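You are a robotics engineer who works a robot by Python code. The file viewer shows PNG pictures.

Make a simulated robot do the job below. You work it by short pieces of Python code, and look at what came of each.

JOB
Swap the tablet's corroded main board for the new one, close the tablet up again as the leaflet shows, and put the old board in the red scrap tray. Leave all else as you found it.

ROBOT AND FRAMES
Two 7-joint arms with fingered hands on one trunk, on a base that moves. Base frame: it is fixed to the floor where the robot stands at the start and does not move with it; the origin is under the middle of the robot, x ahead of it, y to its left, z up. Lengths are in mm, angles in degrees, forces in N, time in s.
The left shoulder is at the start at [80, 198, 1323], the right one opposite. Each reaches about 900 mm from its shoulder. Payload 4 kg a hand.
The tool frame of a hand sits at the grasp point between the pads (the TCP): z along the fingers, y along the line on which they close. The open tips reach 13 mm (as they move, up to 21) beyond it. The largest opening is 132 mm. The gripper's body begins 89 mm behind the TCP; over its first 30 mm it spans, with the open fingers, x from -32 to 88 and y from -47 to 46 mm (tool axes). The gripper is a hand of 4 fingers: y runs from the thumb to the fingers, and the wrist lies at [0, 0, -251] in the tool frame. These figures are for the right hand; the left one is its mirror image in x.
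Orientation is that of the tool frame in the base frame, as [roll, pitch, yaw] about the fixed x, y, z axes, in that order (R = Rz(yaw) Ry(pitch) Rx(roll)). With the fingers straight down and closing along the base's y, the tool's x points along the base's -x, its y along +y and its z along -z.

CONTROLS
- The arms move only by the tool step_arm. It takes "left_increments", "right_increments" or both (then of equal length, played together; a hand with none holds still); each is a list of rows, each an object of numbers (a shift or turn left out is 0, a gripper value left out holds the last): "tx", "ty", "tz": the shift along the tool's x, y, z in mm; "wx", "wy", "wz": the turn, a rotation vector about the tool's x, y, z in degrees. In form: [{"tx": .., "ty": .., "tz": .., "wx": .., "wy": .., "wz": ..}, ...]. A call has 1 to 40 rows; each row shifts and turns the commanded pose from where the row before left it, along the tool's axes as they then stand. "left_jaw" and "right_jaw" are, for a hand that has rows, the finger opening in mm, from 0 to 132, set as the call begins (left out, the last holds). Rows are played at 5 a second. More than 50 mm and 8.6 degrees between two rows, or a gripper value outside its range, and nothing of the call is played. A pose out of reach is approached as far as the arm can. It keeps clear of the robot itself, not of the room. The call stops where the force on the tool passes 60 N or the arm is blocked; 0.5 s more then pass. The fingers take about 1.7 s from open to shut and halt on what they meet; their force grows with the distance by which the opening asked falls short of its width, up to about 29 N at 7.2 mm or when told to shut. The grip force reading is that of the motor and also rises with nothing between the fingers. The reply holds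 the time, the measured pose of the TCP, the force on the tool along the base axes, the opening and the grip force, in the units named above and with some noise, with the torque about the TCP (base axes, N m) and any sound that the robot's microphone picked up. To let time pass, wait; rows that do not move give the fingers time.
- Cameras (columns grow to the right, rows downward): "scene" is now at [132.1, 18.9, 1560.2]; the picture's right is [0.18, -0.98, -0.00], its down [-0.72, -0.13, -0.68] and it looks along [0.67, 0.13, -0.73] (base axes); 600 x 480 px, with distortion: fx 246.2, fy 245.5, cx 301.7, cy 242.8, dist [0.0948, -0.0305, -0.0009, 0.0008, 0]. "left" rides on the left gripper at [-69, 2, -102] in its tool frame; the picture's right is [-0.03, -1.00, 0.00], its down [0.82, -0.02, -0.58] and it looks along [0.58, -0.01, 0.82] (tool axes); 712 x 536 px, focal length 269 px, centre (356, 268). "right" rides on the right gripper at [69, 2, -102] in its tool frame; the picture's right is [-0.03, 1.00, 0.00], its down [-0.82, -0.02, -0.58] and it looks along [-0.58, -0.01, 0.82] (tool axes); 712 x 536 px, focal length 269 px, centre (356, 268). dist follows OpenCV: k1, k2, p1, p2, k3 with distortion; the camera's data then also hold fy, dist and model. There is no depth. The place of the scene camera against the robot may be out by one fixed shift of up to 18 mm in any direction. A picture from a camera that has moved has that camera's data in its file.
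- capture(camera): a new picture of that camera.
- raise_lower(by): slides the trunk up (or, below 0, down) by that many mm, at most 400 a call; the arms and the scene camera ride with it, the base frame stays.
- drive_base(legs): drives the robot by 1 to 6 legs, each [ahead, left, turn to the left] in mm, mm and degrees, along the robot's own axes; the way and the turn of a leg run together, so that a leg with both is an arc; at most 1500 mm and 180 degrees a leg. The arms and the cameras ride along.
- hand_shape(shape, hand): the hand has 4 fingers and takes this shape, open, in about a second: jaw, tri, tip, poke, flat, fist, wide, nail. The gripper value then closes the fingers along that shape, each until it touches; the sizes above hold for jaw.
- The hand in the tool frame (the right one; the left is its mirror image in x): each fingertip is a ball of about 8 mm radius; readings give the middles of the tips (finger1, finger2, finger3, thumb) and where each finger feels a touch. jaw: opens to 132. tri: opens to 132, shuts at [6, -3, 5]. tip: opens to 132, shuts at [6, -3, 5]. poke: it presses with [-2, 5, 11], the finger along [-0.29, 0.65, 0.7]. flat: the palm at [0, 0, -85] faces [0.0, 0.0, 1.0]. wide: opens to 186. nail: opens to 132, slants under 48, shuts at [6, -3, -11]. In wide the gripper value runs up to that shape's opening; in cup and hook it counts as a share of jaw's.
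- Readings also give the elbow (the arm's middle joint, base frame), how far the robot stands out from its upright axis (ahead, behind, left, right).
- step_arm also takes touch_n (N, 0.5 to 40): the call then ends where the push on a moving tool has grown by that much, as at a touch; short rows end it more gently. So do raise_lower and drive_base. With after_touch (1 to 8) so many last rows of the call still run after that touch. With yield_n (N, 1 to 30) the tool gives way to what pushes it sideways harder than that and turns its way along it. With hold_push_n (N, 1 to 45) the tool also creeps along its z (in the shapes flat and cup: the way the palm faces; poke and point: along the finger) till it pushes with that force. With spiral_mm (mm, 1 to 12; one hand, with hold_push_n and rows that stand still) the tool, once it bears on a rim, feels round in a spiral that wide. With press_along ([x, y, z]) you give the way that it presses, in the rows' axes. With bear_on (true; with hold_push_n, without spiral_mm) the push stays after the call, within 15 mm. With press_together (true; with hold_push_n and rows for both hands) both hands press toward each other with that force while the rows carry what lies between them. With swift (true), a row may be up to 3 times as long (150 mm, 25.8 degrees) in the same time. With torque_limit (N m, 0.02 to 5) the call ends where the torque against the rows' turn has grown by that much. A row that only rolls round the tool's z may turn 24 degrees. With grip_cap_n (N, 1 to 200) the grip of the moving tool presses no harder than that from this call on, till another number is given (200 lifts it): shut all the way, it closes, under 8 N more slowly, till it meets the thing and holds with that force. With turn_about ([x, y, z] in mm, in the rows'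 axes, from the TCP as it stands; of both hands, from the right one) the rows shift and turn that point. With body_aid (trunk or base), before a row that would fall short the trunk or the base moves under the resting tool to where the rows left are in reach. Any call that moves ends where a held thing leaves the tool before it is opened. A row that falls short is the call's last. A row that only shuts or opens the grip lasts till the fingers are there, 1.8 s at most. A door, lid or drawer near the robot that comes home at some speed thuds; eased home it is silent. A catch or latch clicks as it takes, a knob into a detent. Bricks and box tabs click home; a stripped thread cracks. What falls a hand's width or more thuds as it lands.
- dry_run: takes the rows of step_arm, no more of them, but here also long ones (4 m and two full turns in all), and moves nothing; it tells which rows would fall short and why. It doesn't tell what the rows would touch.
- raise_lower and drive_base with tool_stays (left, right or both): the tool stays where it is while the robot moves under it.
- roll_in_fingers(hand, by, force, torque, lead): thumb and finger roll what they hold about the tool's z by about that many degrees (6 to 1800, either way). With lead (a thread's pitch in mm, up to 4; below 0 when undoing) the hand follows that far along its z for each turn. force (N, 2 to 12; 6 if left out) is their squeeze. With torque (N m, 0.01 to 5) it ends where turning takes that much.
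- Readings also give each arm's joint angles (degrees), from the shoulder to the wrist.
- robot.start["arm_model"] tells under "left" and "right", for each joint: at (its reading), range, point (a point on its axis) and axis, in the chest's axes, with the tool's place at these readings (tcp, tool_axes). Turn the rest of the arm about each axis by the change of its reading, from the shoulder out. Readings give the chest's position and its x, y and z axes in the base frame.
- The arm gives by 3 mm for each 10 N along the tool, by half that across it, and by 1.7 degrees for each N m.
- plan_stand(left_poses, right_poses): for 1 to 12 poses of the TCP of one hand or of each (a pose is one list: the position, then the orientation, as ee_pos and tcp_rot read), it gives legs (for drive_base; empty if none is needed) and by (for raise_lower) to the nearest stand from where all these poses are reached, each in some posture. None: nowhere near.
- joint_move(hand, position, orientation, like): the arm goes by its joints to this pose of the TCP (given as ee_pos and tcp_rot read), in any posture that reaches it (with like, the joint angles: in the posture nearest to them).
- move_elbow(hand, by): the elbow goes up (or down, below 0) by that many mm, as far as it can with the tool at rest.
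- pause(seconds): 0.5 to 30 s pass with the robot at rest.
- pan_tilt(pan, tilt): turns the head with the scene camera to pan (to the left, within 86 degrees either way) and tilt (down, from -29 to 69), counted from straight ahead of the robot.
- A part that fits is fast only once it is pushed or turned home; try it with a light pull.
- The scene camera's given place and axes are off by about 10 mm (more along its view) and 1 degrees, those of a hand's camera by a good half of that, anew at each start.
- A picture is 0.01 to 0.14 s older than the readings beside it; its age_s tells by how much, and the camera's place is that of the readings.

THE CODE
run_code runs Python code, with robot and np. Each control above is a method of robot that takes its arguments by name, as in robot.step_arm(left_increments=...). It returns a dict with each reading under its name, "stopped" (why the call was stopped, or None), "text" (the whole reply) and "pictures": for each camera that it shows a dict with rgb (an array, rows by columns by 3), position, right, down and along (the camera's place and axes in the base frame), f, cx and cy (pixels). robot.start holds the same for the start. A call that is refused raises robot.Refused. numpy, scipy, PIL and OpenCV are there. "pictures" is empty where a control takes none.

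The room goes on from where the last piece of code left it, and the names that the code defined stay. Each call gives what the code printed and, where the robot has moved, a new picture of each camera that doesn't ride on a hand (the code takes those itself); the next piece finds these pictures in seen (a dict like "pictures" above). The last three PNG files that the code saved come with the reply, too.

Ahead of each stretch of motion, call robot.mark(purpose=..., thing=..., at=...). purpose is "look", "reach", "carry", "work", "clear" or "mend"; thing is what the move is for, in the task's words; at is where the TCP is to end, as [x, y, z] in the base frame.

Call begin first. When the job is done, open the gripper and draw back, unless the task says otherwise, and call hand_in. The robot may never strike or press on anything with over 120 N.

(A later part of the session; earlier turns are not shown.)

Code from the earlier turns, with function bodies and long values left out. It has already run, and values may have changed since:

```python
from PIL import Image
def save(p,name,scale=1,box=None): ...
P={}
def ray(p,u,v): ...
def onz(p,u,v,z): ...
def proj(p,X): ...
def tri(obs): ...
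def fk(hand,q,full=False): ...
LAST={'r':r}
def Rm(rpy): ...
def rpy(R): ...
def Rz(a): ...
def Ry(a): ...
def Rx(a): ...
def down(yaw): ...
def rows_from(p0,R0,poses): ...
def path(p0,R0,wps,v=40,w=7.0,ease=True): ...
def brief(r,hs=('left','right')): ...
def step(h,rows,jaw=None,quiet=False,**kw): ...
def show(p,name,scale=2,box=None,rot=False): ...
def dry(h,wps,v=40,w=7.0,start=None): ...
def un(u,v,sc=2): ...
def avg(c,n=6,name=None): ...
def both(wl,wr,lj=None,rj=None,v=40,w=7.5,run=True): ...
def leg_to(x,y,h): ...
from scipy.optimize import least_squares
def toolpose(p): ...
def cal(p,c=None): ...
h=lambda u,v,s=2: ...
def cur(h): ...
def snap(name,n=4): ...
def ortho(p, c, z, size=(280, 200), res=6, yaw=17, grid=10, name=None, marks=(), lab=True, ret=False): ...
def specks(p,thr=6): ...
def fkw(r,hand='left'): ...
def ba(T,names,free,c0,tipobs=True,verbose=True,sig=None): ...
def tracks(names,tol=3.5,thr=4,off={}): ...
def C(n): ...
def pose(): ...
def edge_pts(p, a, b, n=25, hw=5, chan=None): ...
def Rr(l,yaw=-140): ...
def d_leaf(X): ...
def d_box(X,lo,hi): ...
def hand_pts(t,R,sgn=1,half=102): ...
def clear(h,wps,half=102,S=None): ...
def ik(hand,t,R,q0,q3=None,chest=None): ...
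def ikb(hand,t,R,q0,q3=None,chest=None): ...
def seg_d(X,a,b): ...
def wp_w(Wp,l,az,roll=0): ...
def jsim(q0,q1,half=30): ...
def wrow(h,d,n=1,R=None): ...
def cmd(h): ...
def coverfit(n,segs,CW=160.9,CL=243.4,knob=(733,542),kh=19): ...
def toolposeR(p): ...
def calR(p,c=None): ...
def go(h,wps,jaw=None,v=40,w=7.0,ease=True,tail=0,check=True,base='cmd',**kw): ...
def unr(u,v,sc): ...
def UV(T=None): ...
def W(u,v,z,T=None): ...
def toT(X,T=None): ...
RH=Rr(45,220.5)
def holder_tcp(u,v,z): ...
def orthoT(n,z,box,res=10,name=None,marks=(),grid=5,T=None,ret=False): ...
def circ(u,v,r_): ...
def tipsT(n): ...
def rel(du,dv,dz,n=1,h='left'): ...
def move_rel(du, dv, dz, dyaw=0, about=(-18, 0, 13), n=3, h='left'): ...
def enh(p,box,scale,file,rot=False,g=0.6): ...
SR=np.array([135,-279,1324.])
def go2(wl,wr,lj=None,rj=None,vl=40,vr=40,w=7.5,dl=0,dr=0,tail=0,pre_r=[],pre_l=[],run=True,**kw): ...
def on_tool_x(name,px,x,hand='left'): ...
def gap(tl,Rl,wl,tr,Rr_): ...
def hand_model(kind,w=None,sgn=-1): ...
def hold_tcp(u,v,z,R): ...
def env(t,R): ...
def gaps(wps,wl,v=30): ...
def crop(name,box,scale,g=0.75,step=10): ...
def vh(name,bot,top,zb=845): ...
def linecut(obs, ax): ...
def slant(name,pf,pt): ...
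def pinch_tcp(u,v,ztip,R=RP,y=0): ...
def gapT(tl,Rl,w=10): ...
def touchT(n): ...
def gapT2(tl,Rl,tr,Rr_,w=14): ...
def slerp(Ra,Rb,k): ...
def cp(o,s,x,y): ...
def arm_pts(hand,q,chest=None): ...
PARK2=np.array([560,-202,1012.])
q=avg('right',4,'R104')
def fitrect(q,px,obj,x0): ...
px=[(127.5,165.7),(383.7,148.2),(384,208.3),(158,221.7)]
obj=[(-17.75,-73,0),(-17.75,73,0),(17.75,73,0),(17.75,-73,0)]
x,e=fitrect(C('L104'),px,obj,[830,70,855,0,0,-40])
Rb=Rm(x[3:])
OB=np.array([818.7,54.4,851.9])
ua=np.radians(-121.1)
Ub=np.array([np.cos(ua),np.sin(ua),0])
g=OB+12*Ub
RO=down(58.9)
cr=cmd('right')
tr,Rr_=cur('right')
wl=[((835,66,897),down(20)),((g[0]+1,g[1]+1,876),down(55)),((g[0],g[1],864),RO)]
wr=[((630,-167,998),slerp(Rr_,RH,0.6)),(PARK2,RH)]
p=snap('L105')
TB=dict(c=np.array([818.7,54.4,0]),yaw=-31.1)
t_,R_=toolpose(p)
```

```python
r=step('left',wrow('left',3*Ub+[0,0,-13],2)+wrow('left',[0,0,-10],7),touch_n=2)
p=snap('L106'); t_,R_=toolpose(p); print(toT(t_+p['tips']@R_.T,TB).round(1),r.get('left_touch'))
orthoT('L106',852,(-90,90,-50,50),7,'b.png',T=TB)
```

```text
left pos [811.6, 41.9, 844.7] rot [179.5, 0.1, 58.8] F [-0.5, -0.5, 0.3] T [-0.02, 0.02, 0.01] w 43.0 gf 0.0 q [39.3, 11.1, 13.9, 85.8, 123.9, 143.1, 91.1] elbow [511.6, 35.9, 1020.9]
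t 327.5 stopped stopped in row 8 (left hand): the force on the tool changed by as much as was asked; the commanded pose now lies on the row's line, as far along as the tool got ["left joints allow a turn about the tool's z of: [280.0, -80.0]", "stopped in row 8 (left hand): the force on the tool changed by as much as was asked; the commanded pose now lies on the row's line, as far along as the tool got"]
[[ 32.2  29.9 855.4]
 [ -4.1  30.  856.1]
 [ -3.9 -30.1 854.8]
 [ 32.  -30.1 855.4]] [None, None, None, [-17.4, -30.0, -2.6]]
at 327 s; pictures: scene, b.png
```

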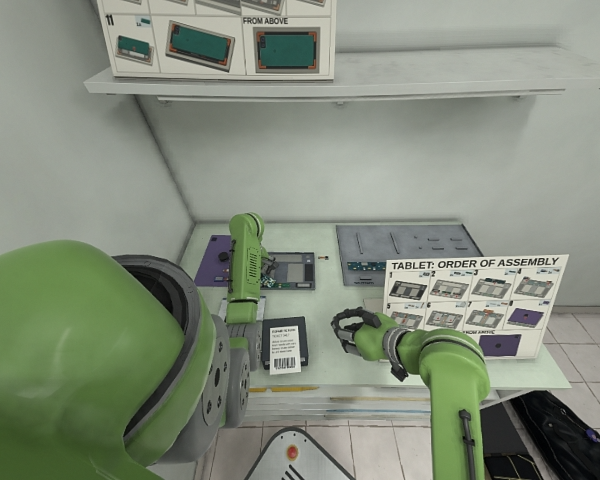

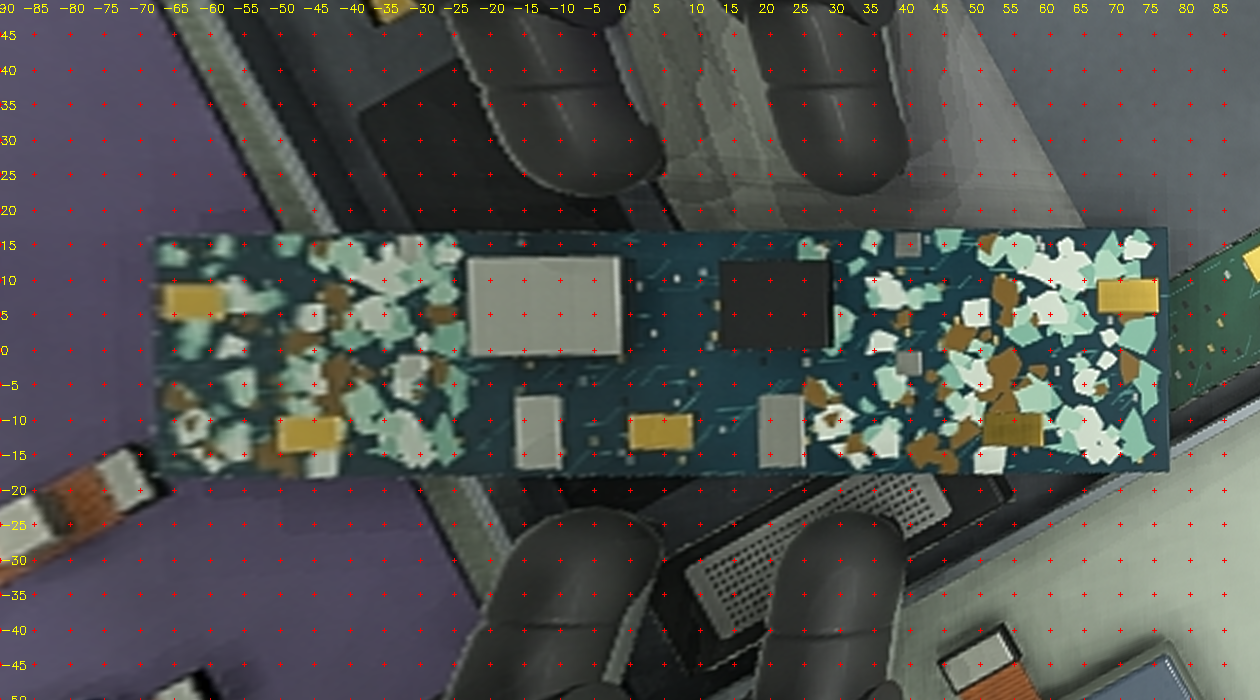

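```python
r=step('left',[{}]*6,jaw=18,grip_cap_n=8)
print(r['left_fingertips'],r.get('left_touch'))
p=snap('L107')
if r.get('left_touch') and sum(x is not None for x in r['left_touch'])>=3:
    r=step('left',wrow('left',[0,0,3])+wrow('left',[0,0,5])+wrow('left',[0,0,6])+[{}])
    print(r['left_fingertips'],r.get('left_touch'))
p=snap('L108'); show(p,'a.png',1.6)
t_,R_=toolpose(p); orthoT('L108',t_[2]+7,(-90,90,-50,50),7,'b.png',T=TB)
```

```text
left pos [810.1, 43.6, 846.7] rot [179.5, 0.0, 58.8] F [0.3, -0.7, 1.7] T [0.04, 0.03, 0.0] w 30.4 gf 5.0 q [39.3, 10.9, 14.1, 86.0, 123.8, 143.3, 91.0] elbow [507.3, 36.5, 1027.3]
t 329.2 stopped None ["left joints allow a turn about the tool's z of: [280.0, -80.0]"]
[[-17.7, 22.1, -12.0], [17.4, 22.0, -12.3], [17.8, -23.3, -11.9], [-18.4, -23.6, -11.1]] [[-21.1, 17.7, -5.1], [16.5, 17.7, -4.2], [19.5, -18.2, -4.3], [-18.2, -18.6, -3.9]]
left pos [812.1, 42.2, 857.7] rot [179.5, 0.0, 58.8] F [0.0, -0.3, -0.3] T [0.01, 0.01, 0.0] w 29.9 gf 5.2 q [39.4, 11.0, 16.1, 85.6, 121.0, 146.8, 88.1] elbow [516.0, 36.8, 1026.6]
t 330.2 stopped None ["left joints allow a turn about the tool's z of: [280.0, -80.0]"]
[[-17.7, 22.1, -12.0], [17.4, 22.0, -12.3], [17.8, -23.3, -11.9], [-18.4, -23.6, -11.1]] [[-20.8, 18.3, -4.7], [19.6, 16.8, -5.4], [20.9, -18.9, -4.3], [-17.3, -18.4, -4.8]]
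at 330 s; pictures: scene, a.png, b.png
```

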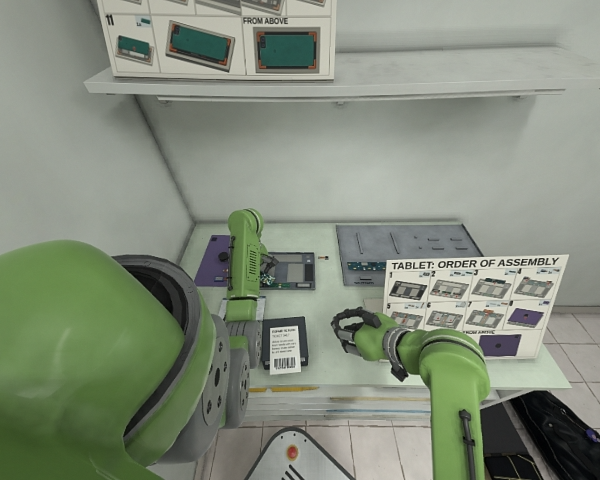

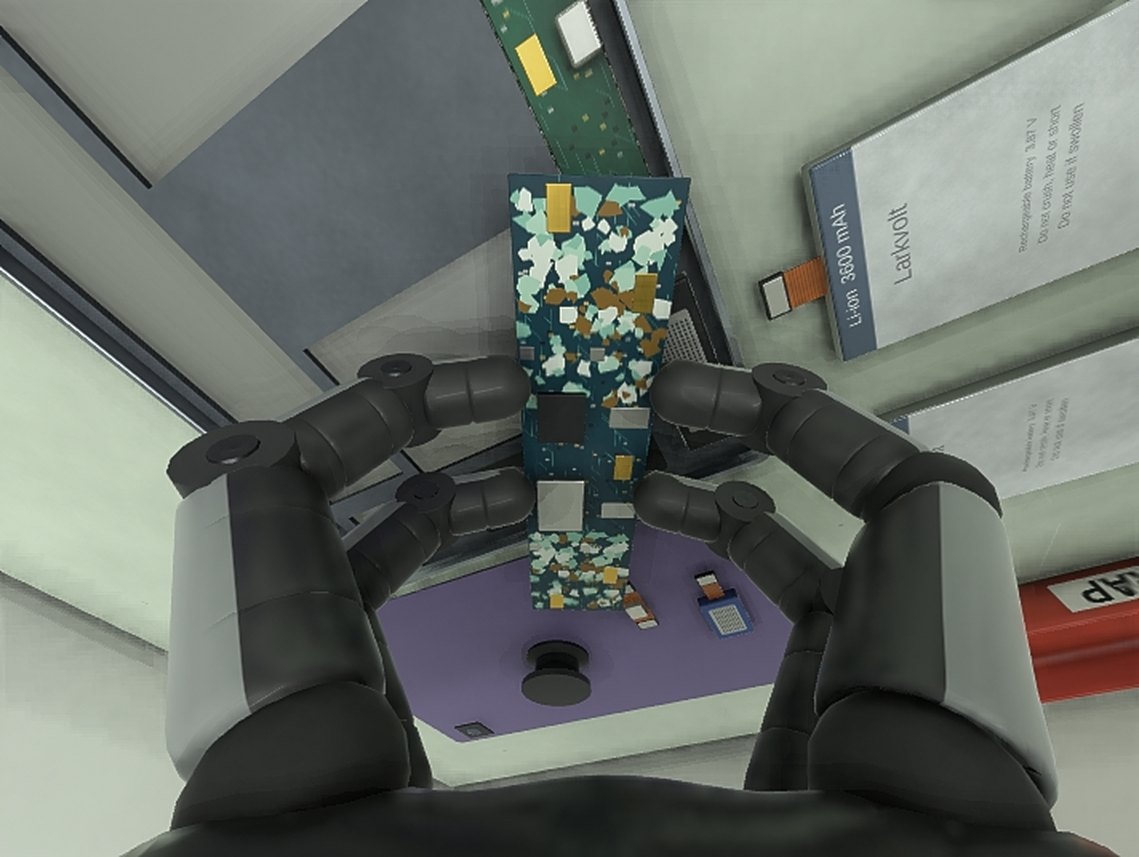

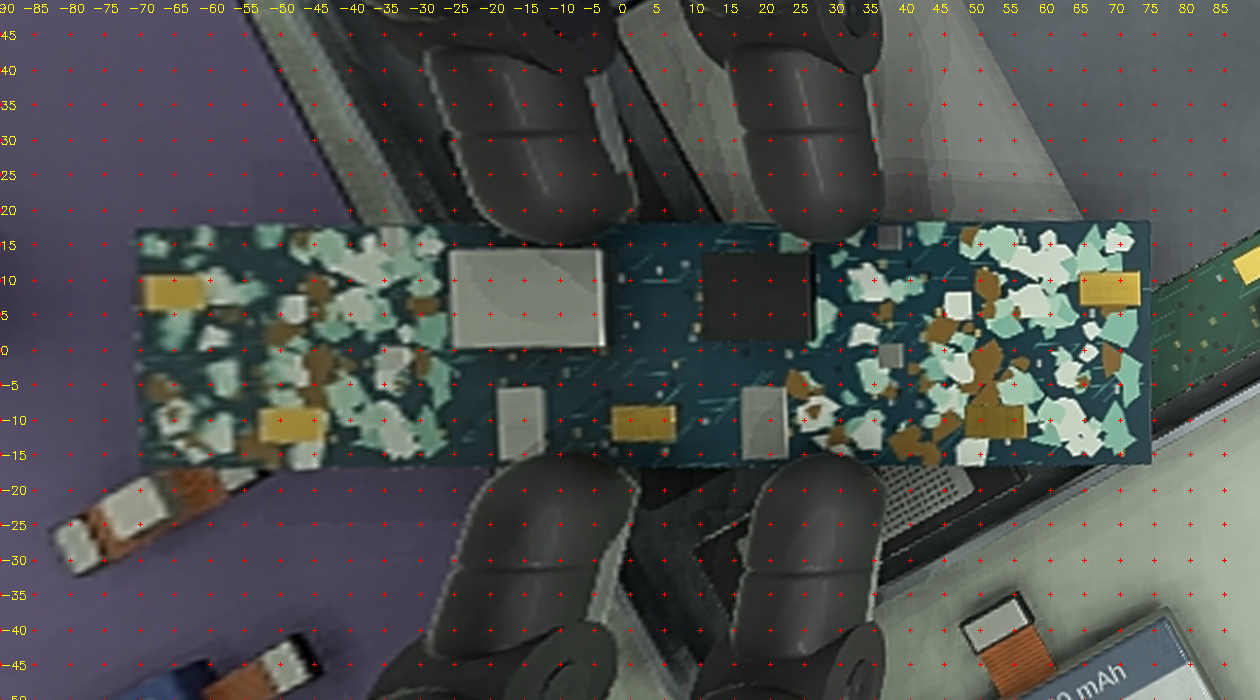

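```python
cl=cmd('left'); Rl=cur('left')[1]
wl=[((800,62,874),down(54)),((735,160,882),down(28)),((668,236,882),down(5)),((646,256,877),down(0))]
robot.mark(purpose='carry',thing='corroded main board',at=[646,258,860])
r=go('left',wl,v=26,w=6,tail=1)
print(r['left_fingertips'],r.get('left_touch'))
p=snap('L109'); show(p,'a.png',1.6)
ortho(C('L109'),(660,250),863,(200,260),4,0,10,'b.png')
```

```text
left pos [642.8, 256.0, 879.1] rot [-179.8, 0.2, -0.1] F [-0.3, -0.6, -0.1] T [-0.01, -0.03, 0.03] w 29.6 gf 5.2 q [77.4, -19.9, 48.2, 84.2, 119.8, 147.6, -9.6] elbow [416.9, 65.4, 1050.3]
t 333.4 stopped None ["left joints allow a turn about the tool's z of: [180.0, -190.0]"]
[[-17.7, 22.1, -12.0], [17.4, 22.0, -12.3], [17.8, -23.3, -11.9], [-18.4, -23.6, -11.1]] [[-20.6, 17.8, -4.7], [20.1, 17.1, -4.9], [21.0, -18.9, -4.7], [-17.6, -17.8, -4.9]]
at 333 s; pictures: scene, a.png, b.png
```

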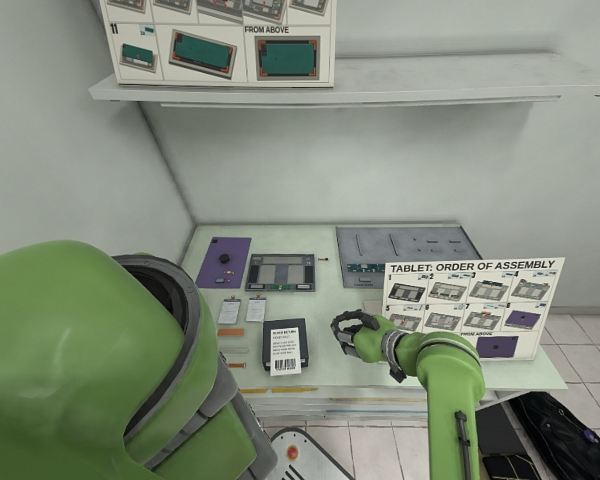

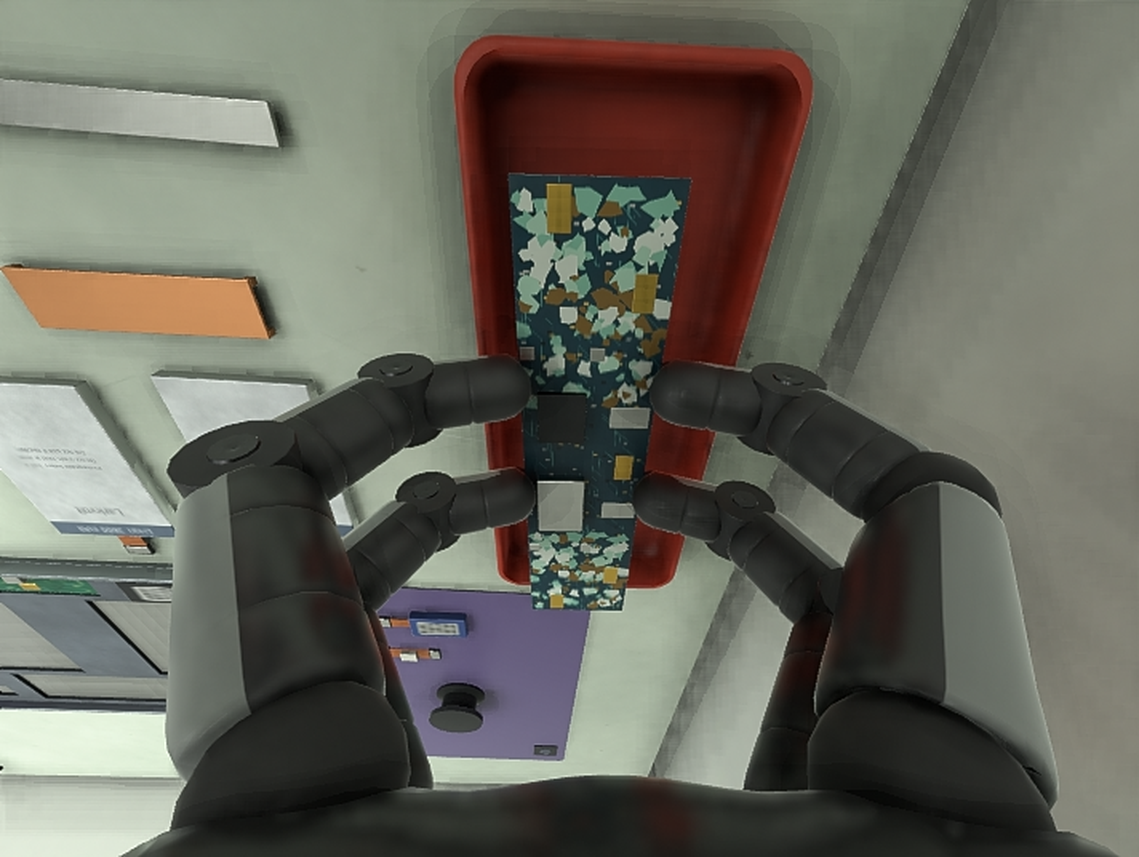

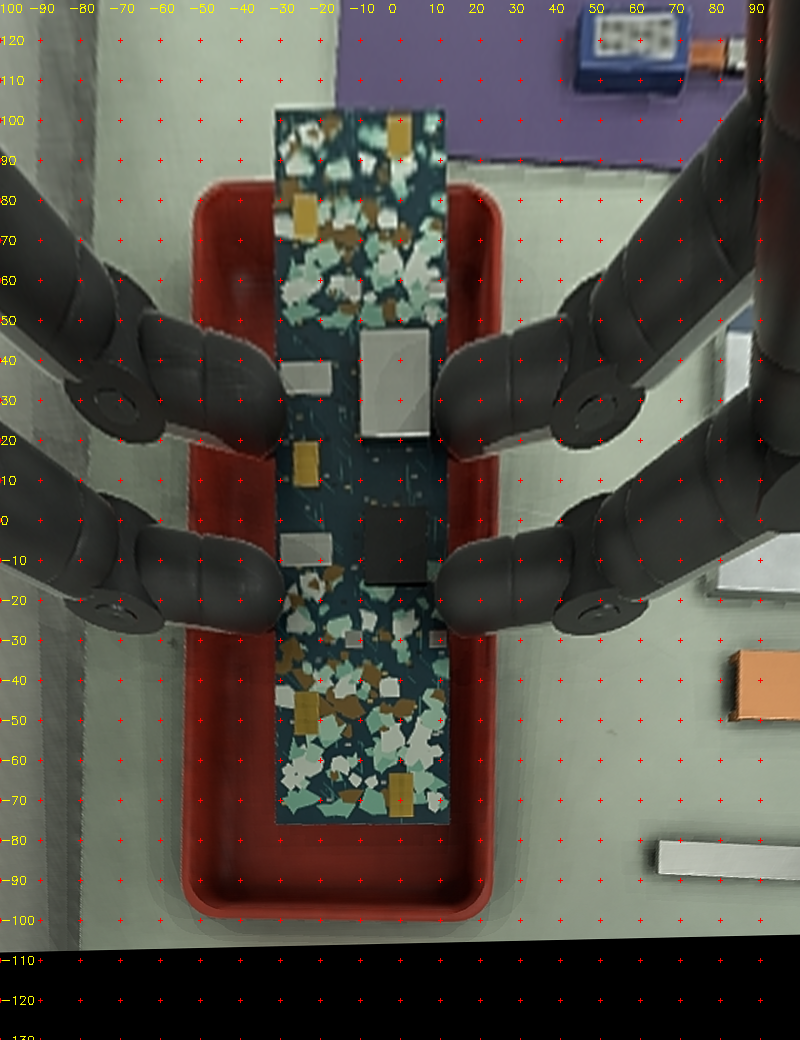

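```python
t_,R_=cur('left'); print(t_,cmd('left'))
d=np.array([642.5,263.5,0])-t_*[1,1,0]
r=step('left',wrow('left',d+[0,0,-10],1)+wrow('left',[0,0,-6],1)+wrow('left',[0,0,-16],8),touch_n=1.5)
print(r['left_fingertips'],r.get('left_touch'))
p=snap('L110'); show(p,'a.png',1.6)
```

```text
[644.98 257.64 878.99] [646.15 255.84 878.67]
left pos [643.6, 263.0, 854.7] rot [-179.8, 0.3, 0.0] F [0.7, 0.3, -0.9] T [-0.02, 0.02, -0.02] w 29.0 gf 5.5 q [78.2, -17.1, 42.1, 84.5, 124.8, 141.3, -5.4] elbow [415.5, 67.0, 1036.3]
t 335.7 stopped stopped in row 8 (left hand): the force on the tool changed by as much as was asked; the commanded pose now lies on the row's line, as far along as the tool got ["left joints allow a turn about the tool's z of: [180.0, -190.0]", "stopped in row 8 (left hand): the force on the tool changed by as much as was asked; the commanded pose now lies on the row's line, as far along as the tool got"]
[[-18.0, 21.9, -10.6], [17.9, 22.4, -10.5], [17.2, -22.2, -12.0], [-16.9, -22.3, -11.1]] [[-15.8, 18.8, -4.1], [20.2, 19.5, -4.1], [21.1, -17.6, -4.6], [-17.3, -17.5, -5.9]]
at 336 s; pictures: scene, a.png
```

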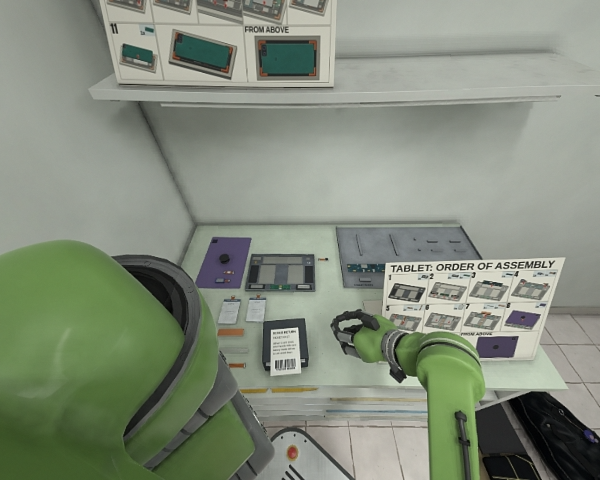

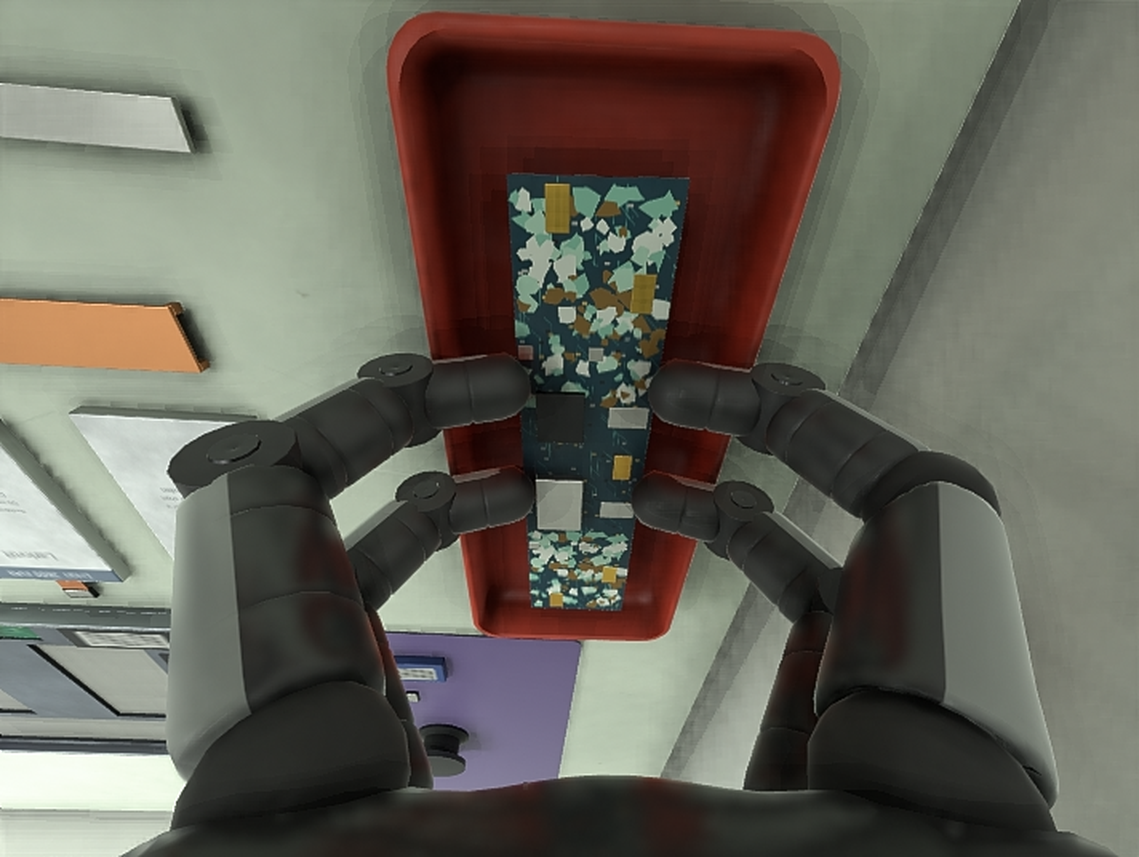

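```python
robot.mark(purpose='clear',thing='corroded main board',at=[643,258,885])
r=step('left',wrow('left',[0,0,1.5])+wrow('left',[0,0,1.0])+wrow('left',[0,0,1.5])+wrow('left',[0,0,8])+wrow('left',[0,-5,16],1),jaw=38)
p=snap('L111'); show(p,'a.png',1.6)
s=avg('scene',8,'S111'); enh(s,(235,240,420,310),7,'b.png')
q=avg('right',6,'R111'); show(q,'c.png',1.6)
```

```text
left pos [643.8, 257.9, 882.3] rot [-179.7, 0.2, 0.0] F [0.4, -0.1, 1.1] T [-0.01, -0.01, 0.04] w 37.6 gf 0.0 q [77.6, -19.9, 48.7, 84.1, 119.1, 148.4, -10.4] elbow [412.2, 61.5, 1050.1]
t 337.2 stopped None ["left joints allow a turn about the tool's z of: [180.0, -190.0]"]
at 337 s; pictures: scene, a.png, b.png, c.png
```

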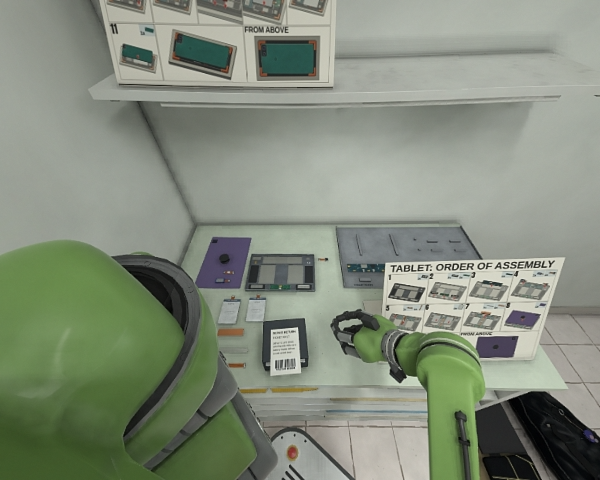

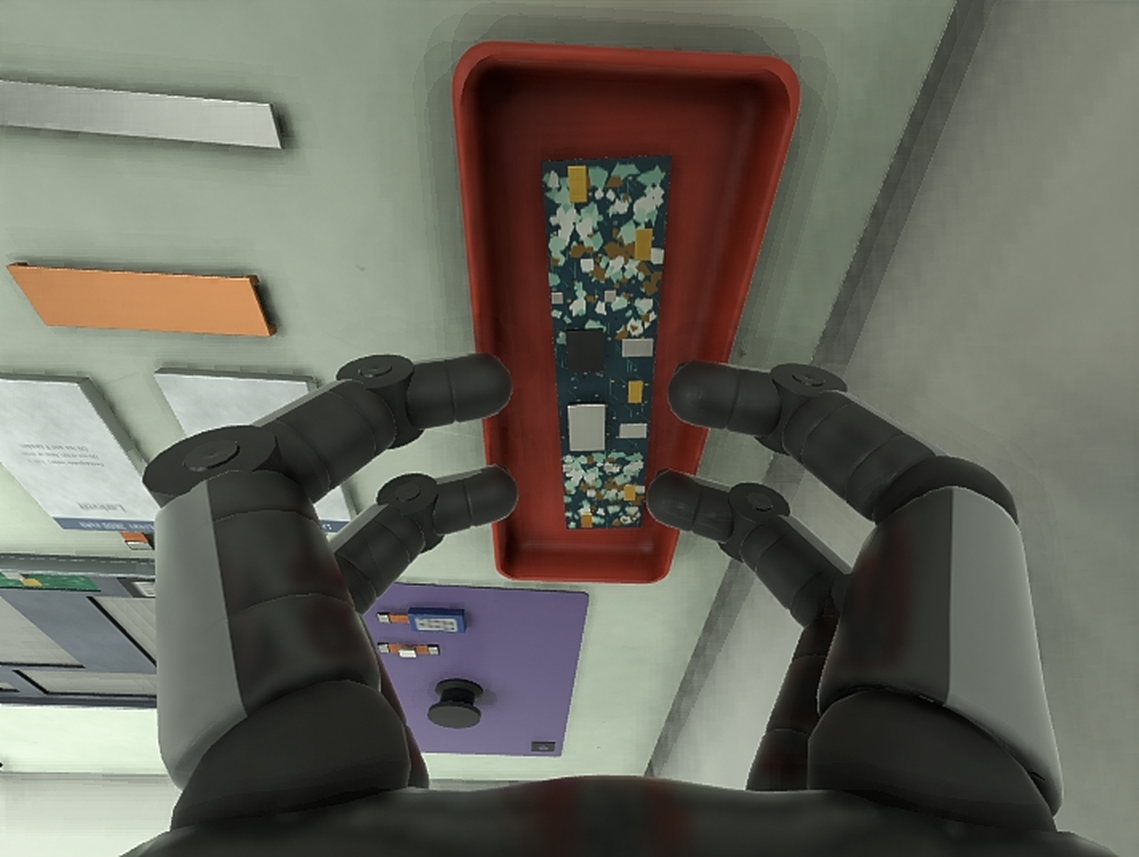

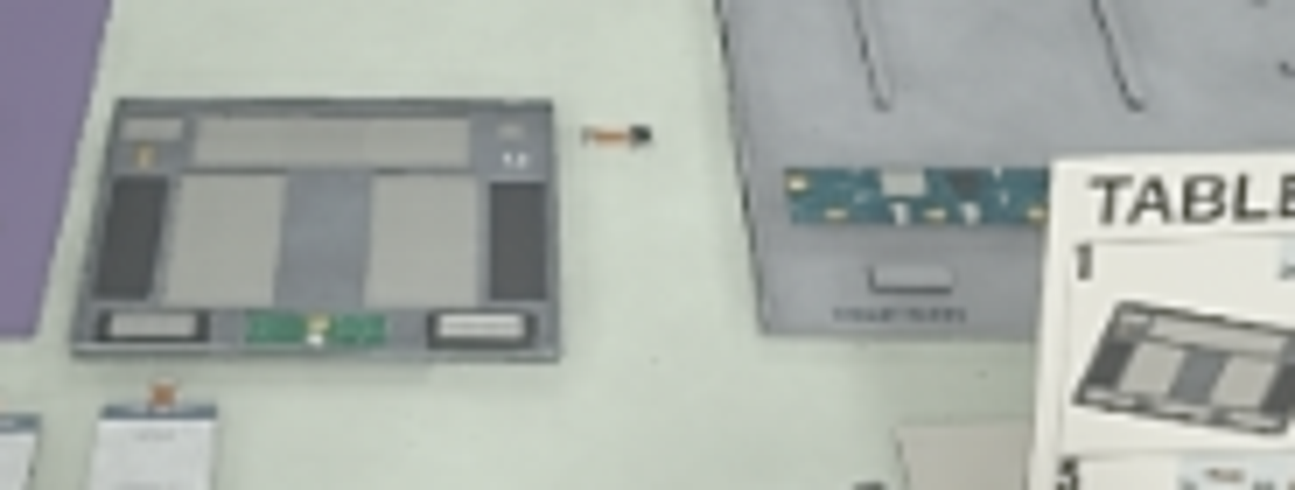

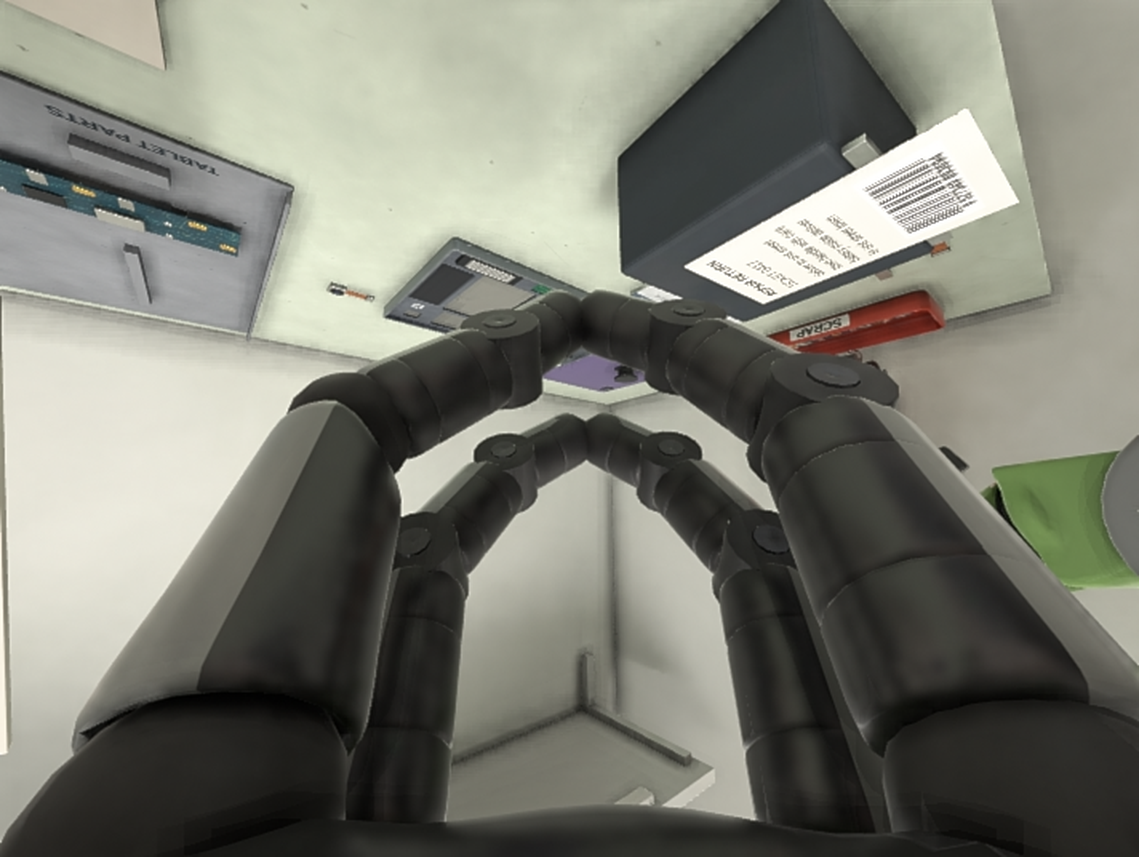

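```python
enh(P['R111'],(0,70,190,175),7,'a.png',rot=True)
orthoT('L105',845,(-100,60,20,90),8,'b.png')
enh(P['R104'],(0,30,90,110),10,'c.png',rot=True)
```

```text
at 337 s; pictures: a.png, b.png, c.png
```

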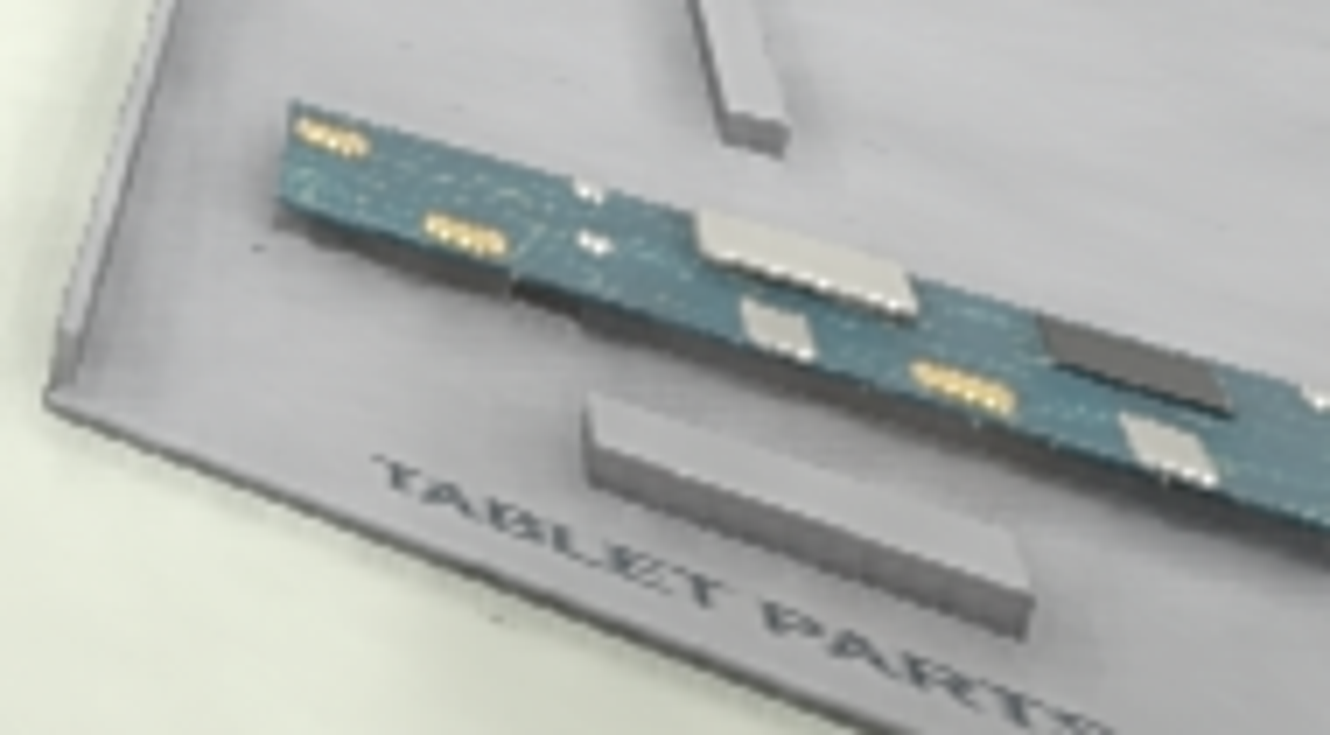

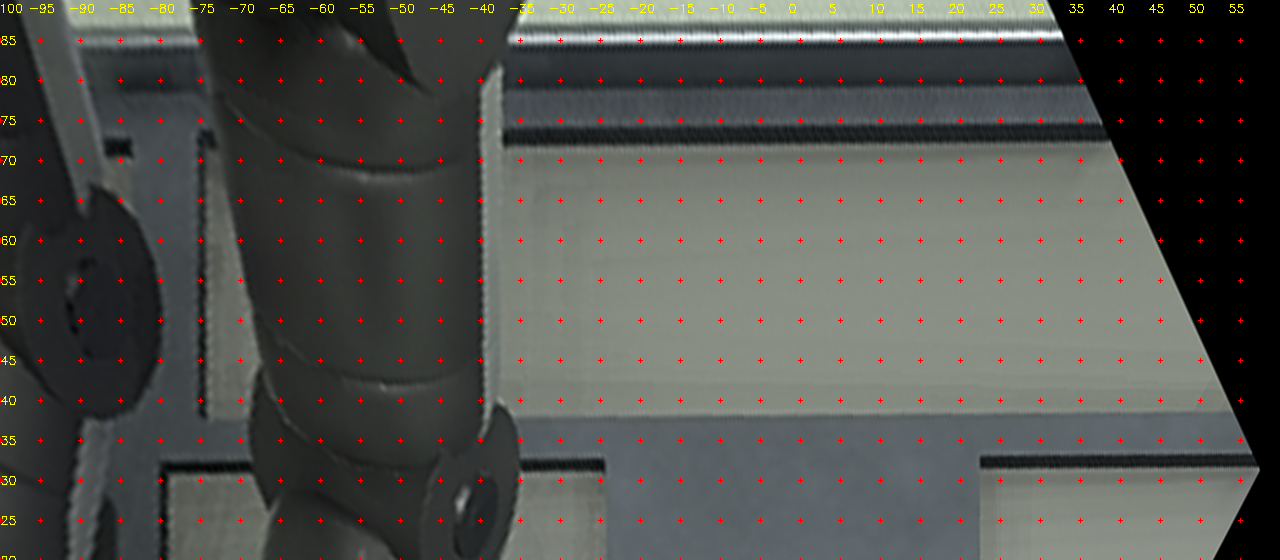

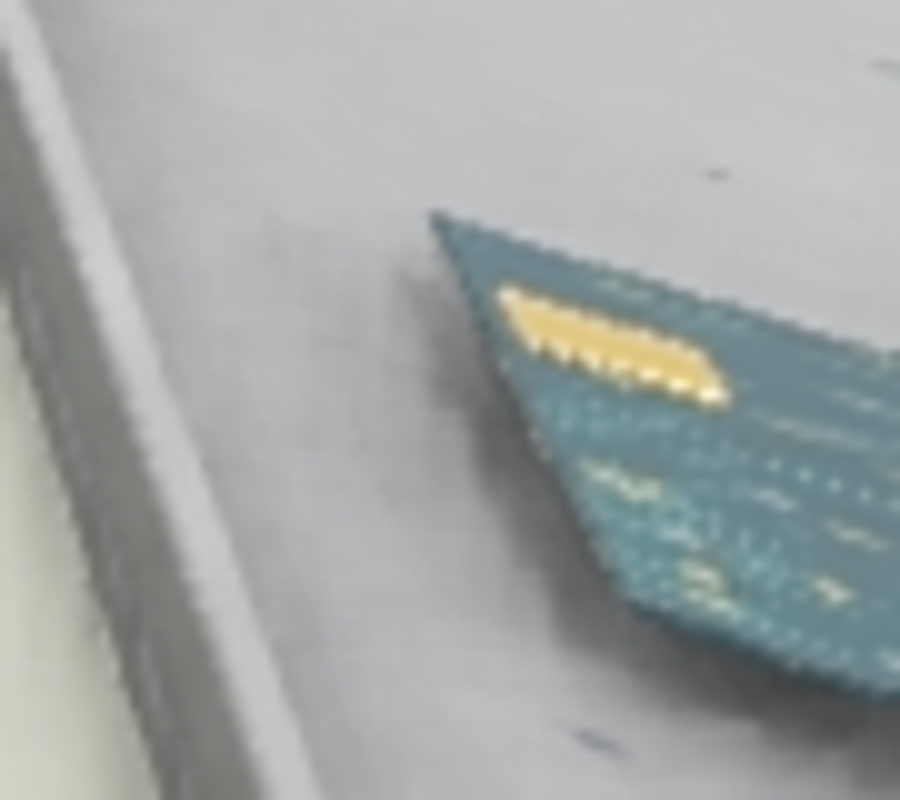

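```python
NBc=np.array([851.5,-354.5,849.3]); RN=down(-91.7)
gN=NBc+[0.3,10,-5]
print(LAST['r']['chest position'])
for dz in (-30,-50,-65,-80):
    ch=np.array([191.5,-74.5,LAST['r']['chest position'][2]+dz])
    for t_ in (gN,gN+[0,0,25],gN+[5,50,45]):
        q_,e=ikb('left',t_,RN,[0,55,5,35,145,112,5],None,ch); pts=arm_pts('left',q_,ch)
        dl=min(d_leaf(pts[4]+(pts[5]-pts[4])*k) for k in np.linspace(-0.4,1,15))
        print(dz,t_.round(0),q_.round(0),round(e,1),pts[3].round(0),round(dl))
tr,Rr_=cur('right'); SR0=SR.copy(); SR=SR0-[0,0,60]; print(env(tr-[0,0,65],Rr_)); SR=SR0
print(arm_pts('right',LAST['r']['right_joint angles']).round(0))
```

```text
[190.8, -74.3, 1336.4]
-30 [ 852. -344.  844.] [ -1.  62.  -5.  25. 149. 100.   6.] 0.0 [ 618. -159. 1169.] 87
-30 [ 852. -344.  869.] [ -1.  57.   2.  31. 145. 109.   2.] 0.0 [ 613. -155. 1159.] 88
-30 [ 857. -294.  889.] [  4.  43.  16.  41. 137. 124. -11.] 0.0 [ 603. -122. 1126.] 118
-50 [ 852. -344.  844.] [ -1.  58.   1.  30. 146. 107.   2.] 0.0 [ 613. -156. 1140.] 85
-50 [ 852. -344.  869.] [ -1.  55.   5.  33. 142. 114.  -1.] 0.0 [ 611. -154. 1139.] 86
-50 [ 857. -294.  889.] [  4.  42.  20.  40. 134. 128. -13.] 0.0 [ 604. -123. 1113.] 118
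-65 [ 852. -344.  844.] [ -1.  56.   4.  32. 144. 112.   0.] 0.0 [ 612. -155. 1123.] 86
-65 [ 852. -344.  869.] [ -1.  54.   8.  34. 140. 118.  -3.] 0.0 [ 611. -154. 1126.] 85
-65 [ 857. -294.  889.] [  4.  41.  23.  39. 133. 130. -15.] 0.0 [ 604. -123. 1104.] 118
-80 [ 852. -344.  844.] [ -1.  55.   6.  33. 142. 116.  -2.] 0.0 [ 611. -154. 1109.] 87
-80 [ 852. -344.  869.] [ -1.  53.  11.  34. 138. 121.  -5.] 0.0 [ 611. -154. 1114.] 86
-80 [ 857. -294.  889.] [  4.  41.  26.  38. 131. 132. -16.] 0.0 [ 605. -124. 1097.] 118
(np.float64(25.922525042008004), np.float64(56.09326071361576), np.float64(325.24161377494767))
[[ 132. -279. 1437.]
 [ 132. -279. 1337.]
 [  38. -267. 1198.]
 [ 145. -281. 1065.]
 [ 247. -294. 1084.]
 [ 424. -316. 1189.]
 [ 462. -284. 1140.]]
at 337 s; pictures: none, as the robot has not moved
```

```python
robot.mark(purpose='reach',thing='new main board',at=gN.round().tolist())
r=robot.raise_lower(by=-60,tool_stays='left'); LAST['r']=r; brief(r); print(r['chest position'])
cl=cmd('left'); Rl=cur('left')[1]
wl=[((700,195,900),down(-12)),((815,30,905),down(-42)),((862,-160,900),down(-75)),((856,-300,884),RN)]
print(dry('left',wl+[(gN+[0,0,22],RN),(gN-[0,0,5],RN)],v=45,w=8))
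q_=r['left_joint angles']; tr,Rr_=cur('right')
for p_,R_ in path(cl,Rl,wl,45,8)[::2]:
    q_,e=ikb('left',p_,R_,q_); pts=arm_pts('left',q_); print(p_.round(0),pts[3].round(0),gap(p_,R_,46,tr,Rr_)[0],round(min(np.linalg.norm(pts[3]+(pts[5]-pts[3])*k-(tr-j*Rr_[:,2])) for k in np.linspace(0,1,8) for j in (0,50,100,150,250))))
```

```text
left pos [643.9, 258.3, 882.5] rot [-179.8, 0.3, 0.0] F [0.3, 0.2, 0.2] T [0.0, -0.01, -0.01] w 37.5 gf 0.1 q [77.6, -22.0, 56.4, 82.1, 110.5, 158.4, -19.1] elbow [419.6, 73.2, 1030.9]
right pos [561.3, -202.0, 964.5] rot [179.8, 45.1, -139.7] F [-0.8, 0.7, 0.0] T [-0.02, -0.02, -0.01] w 0.2 gf 9.7 q [-30.5, -30.8, 53.9, 97.1, 64.7, -104.8, -96.8] elbow [145.1, -282.3, 1017.2]
t 339.8 stopped None ['right hand out of reach, approached as far as the arm can: row 1']
[190.7, -75.0, 1303.2]
(18, 'every row is in reach')
[655. 245. 887.] [ 426.   71. 1033.] 358.1 312
[705. 189. 900.] [ 445.   66. 1043.] 319.0 302
[761. 121. 904.] [ 480.   57. 1048.] 284.1 284
[808.  47. 905.] [ 518.   37. 1054.] 255.6 259
[838. -35. 904.] [ 548.    7. 1063.] 229.0 231
[ 859. -120.  902.] [ 575.  -31. 1077.] 213.7 205
[ 862. -207.  896.] [ 590.  -74. 1094.] 201.8 185
[ 858. -283.  887.] [ 601. -115. 1118.] 207.0 175
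at 340 s; pictures: scene
```

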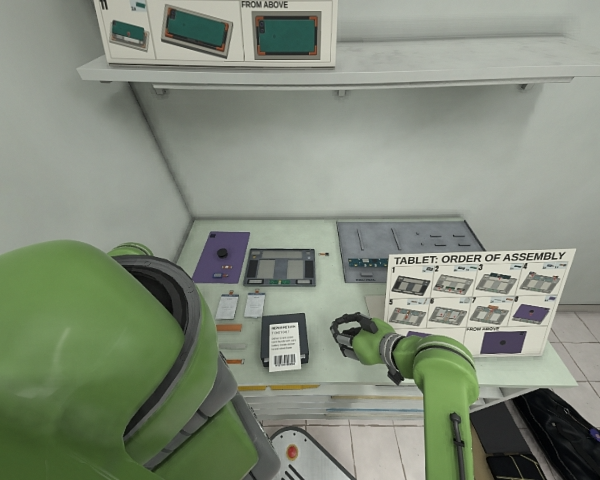

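```python
r=go('left',wl,jaw=45,v=45,w=8,tail=1)
print(r['chest position'],r['right_ee_pos'])
p=snap('L112'); show(p,'a.png',1.6)
TN=dict(c=np.array([851.5,-354.5,0]),yaw=-1.7)
orthoT('L112',849.3,(-100,90,-50,50),7,'b.png',T=TN)
pts=arm_pts('left',r['left_joint angles']); print(pts.round(0))
```

```text
left pos [855.2, -300.8, 885.2] rot [-179.9, 0.0, -91.4] F [-0.2, 0.0, -0.6] T [0.01, -0.02, 0.02] w 43.6 gf 0.1 q [3.1, 41.2, 19.9, 35.8, 139.5, 119.2, -7.2] elbow [601.4, -122.5, 1136.6]
t 343.7 stopped None ["left joints allow a turn about the tool's z of: [170.0, -180.0]"]
[192.7, -75.7, 1313.6] [561.2, -202.5, 964.4]
[[ 376.   32. 1414.]
 [ 376.   32. 1313.]
 [ 467.  -31. 1187.]
 [ 602. -125. 1137.]
 [ 685. -182. 1113.]
 [ 854. -300. 1138.]
 [ 855. -300. 1068.]]
at 344 s; pictures: scene, a.png, b.png
```

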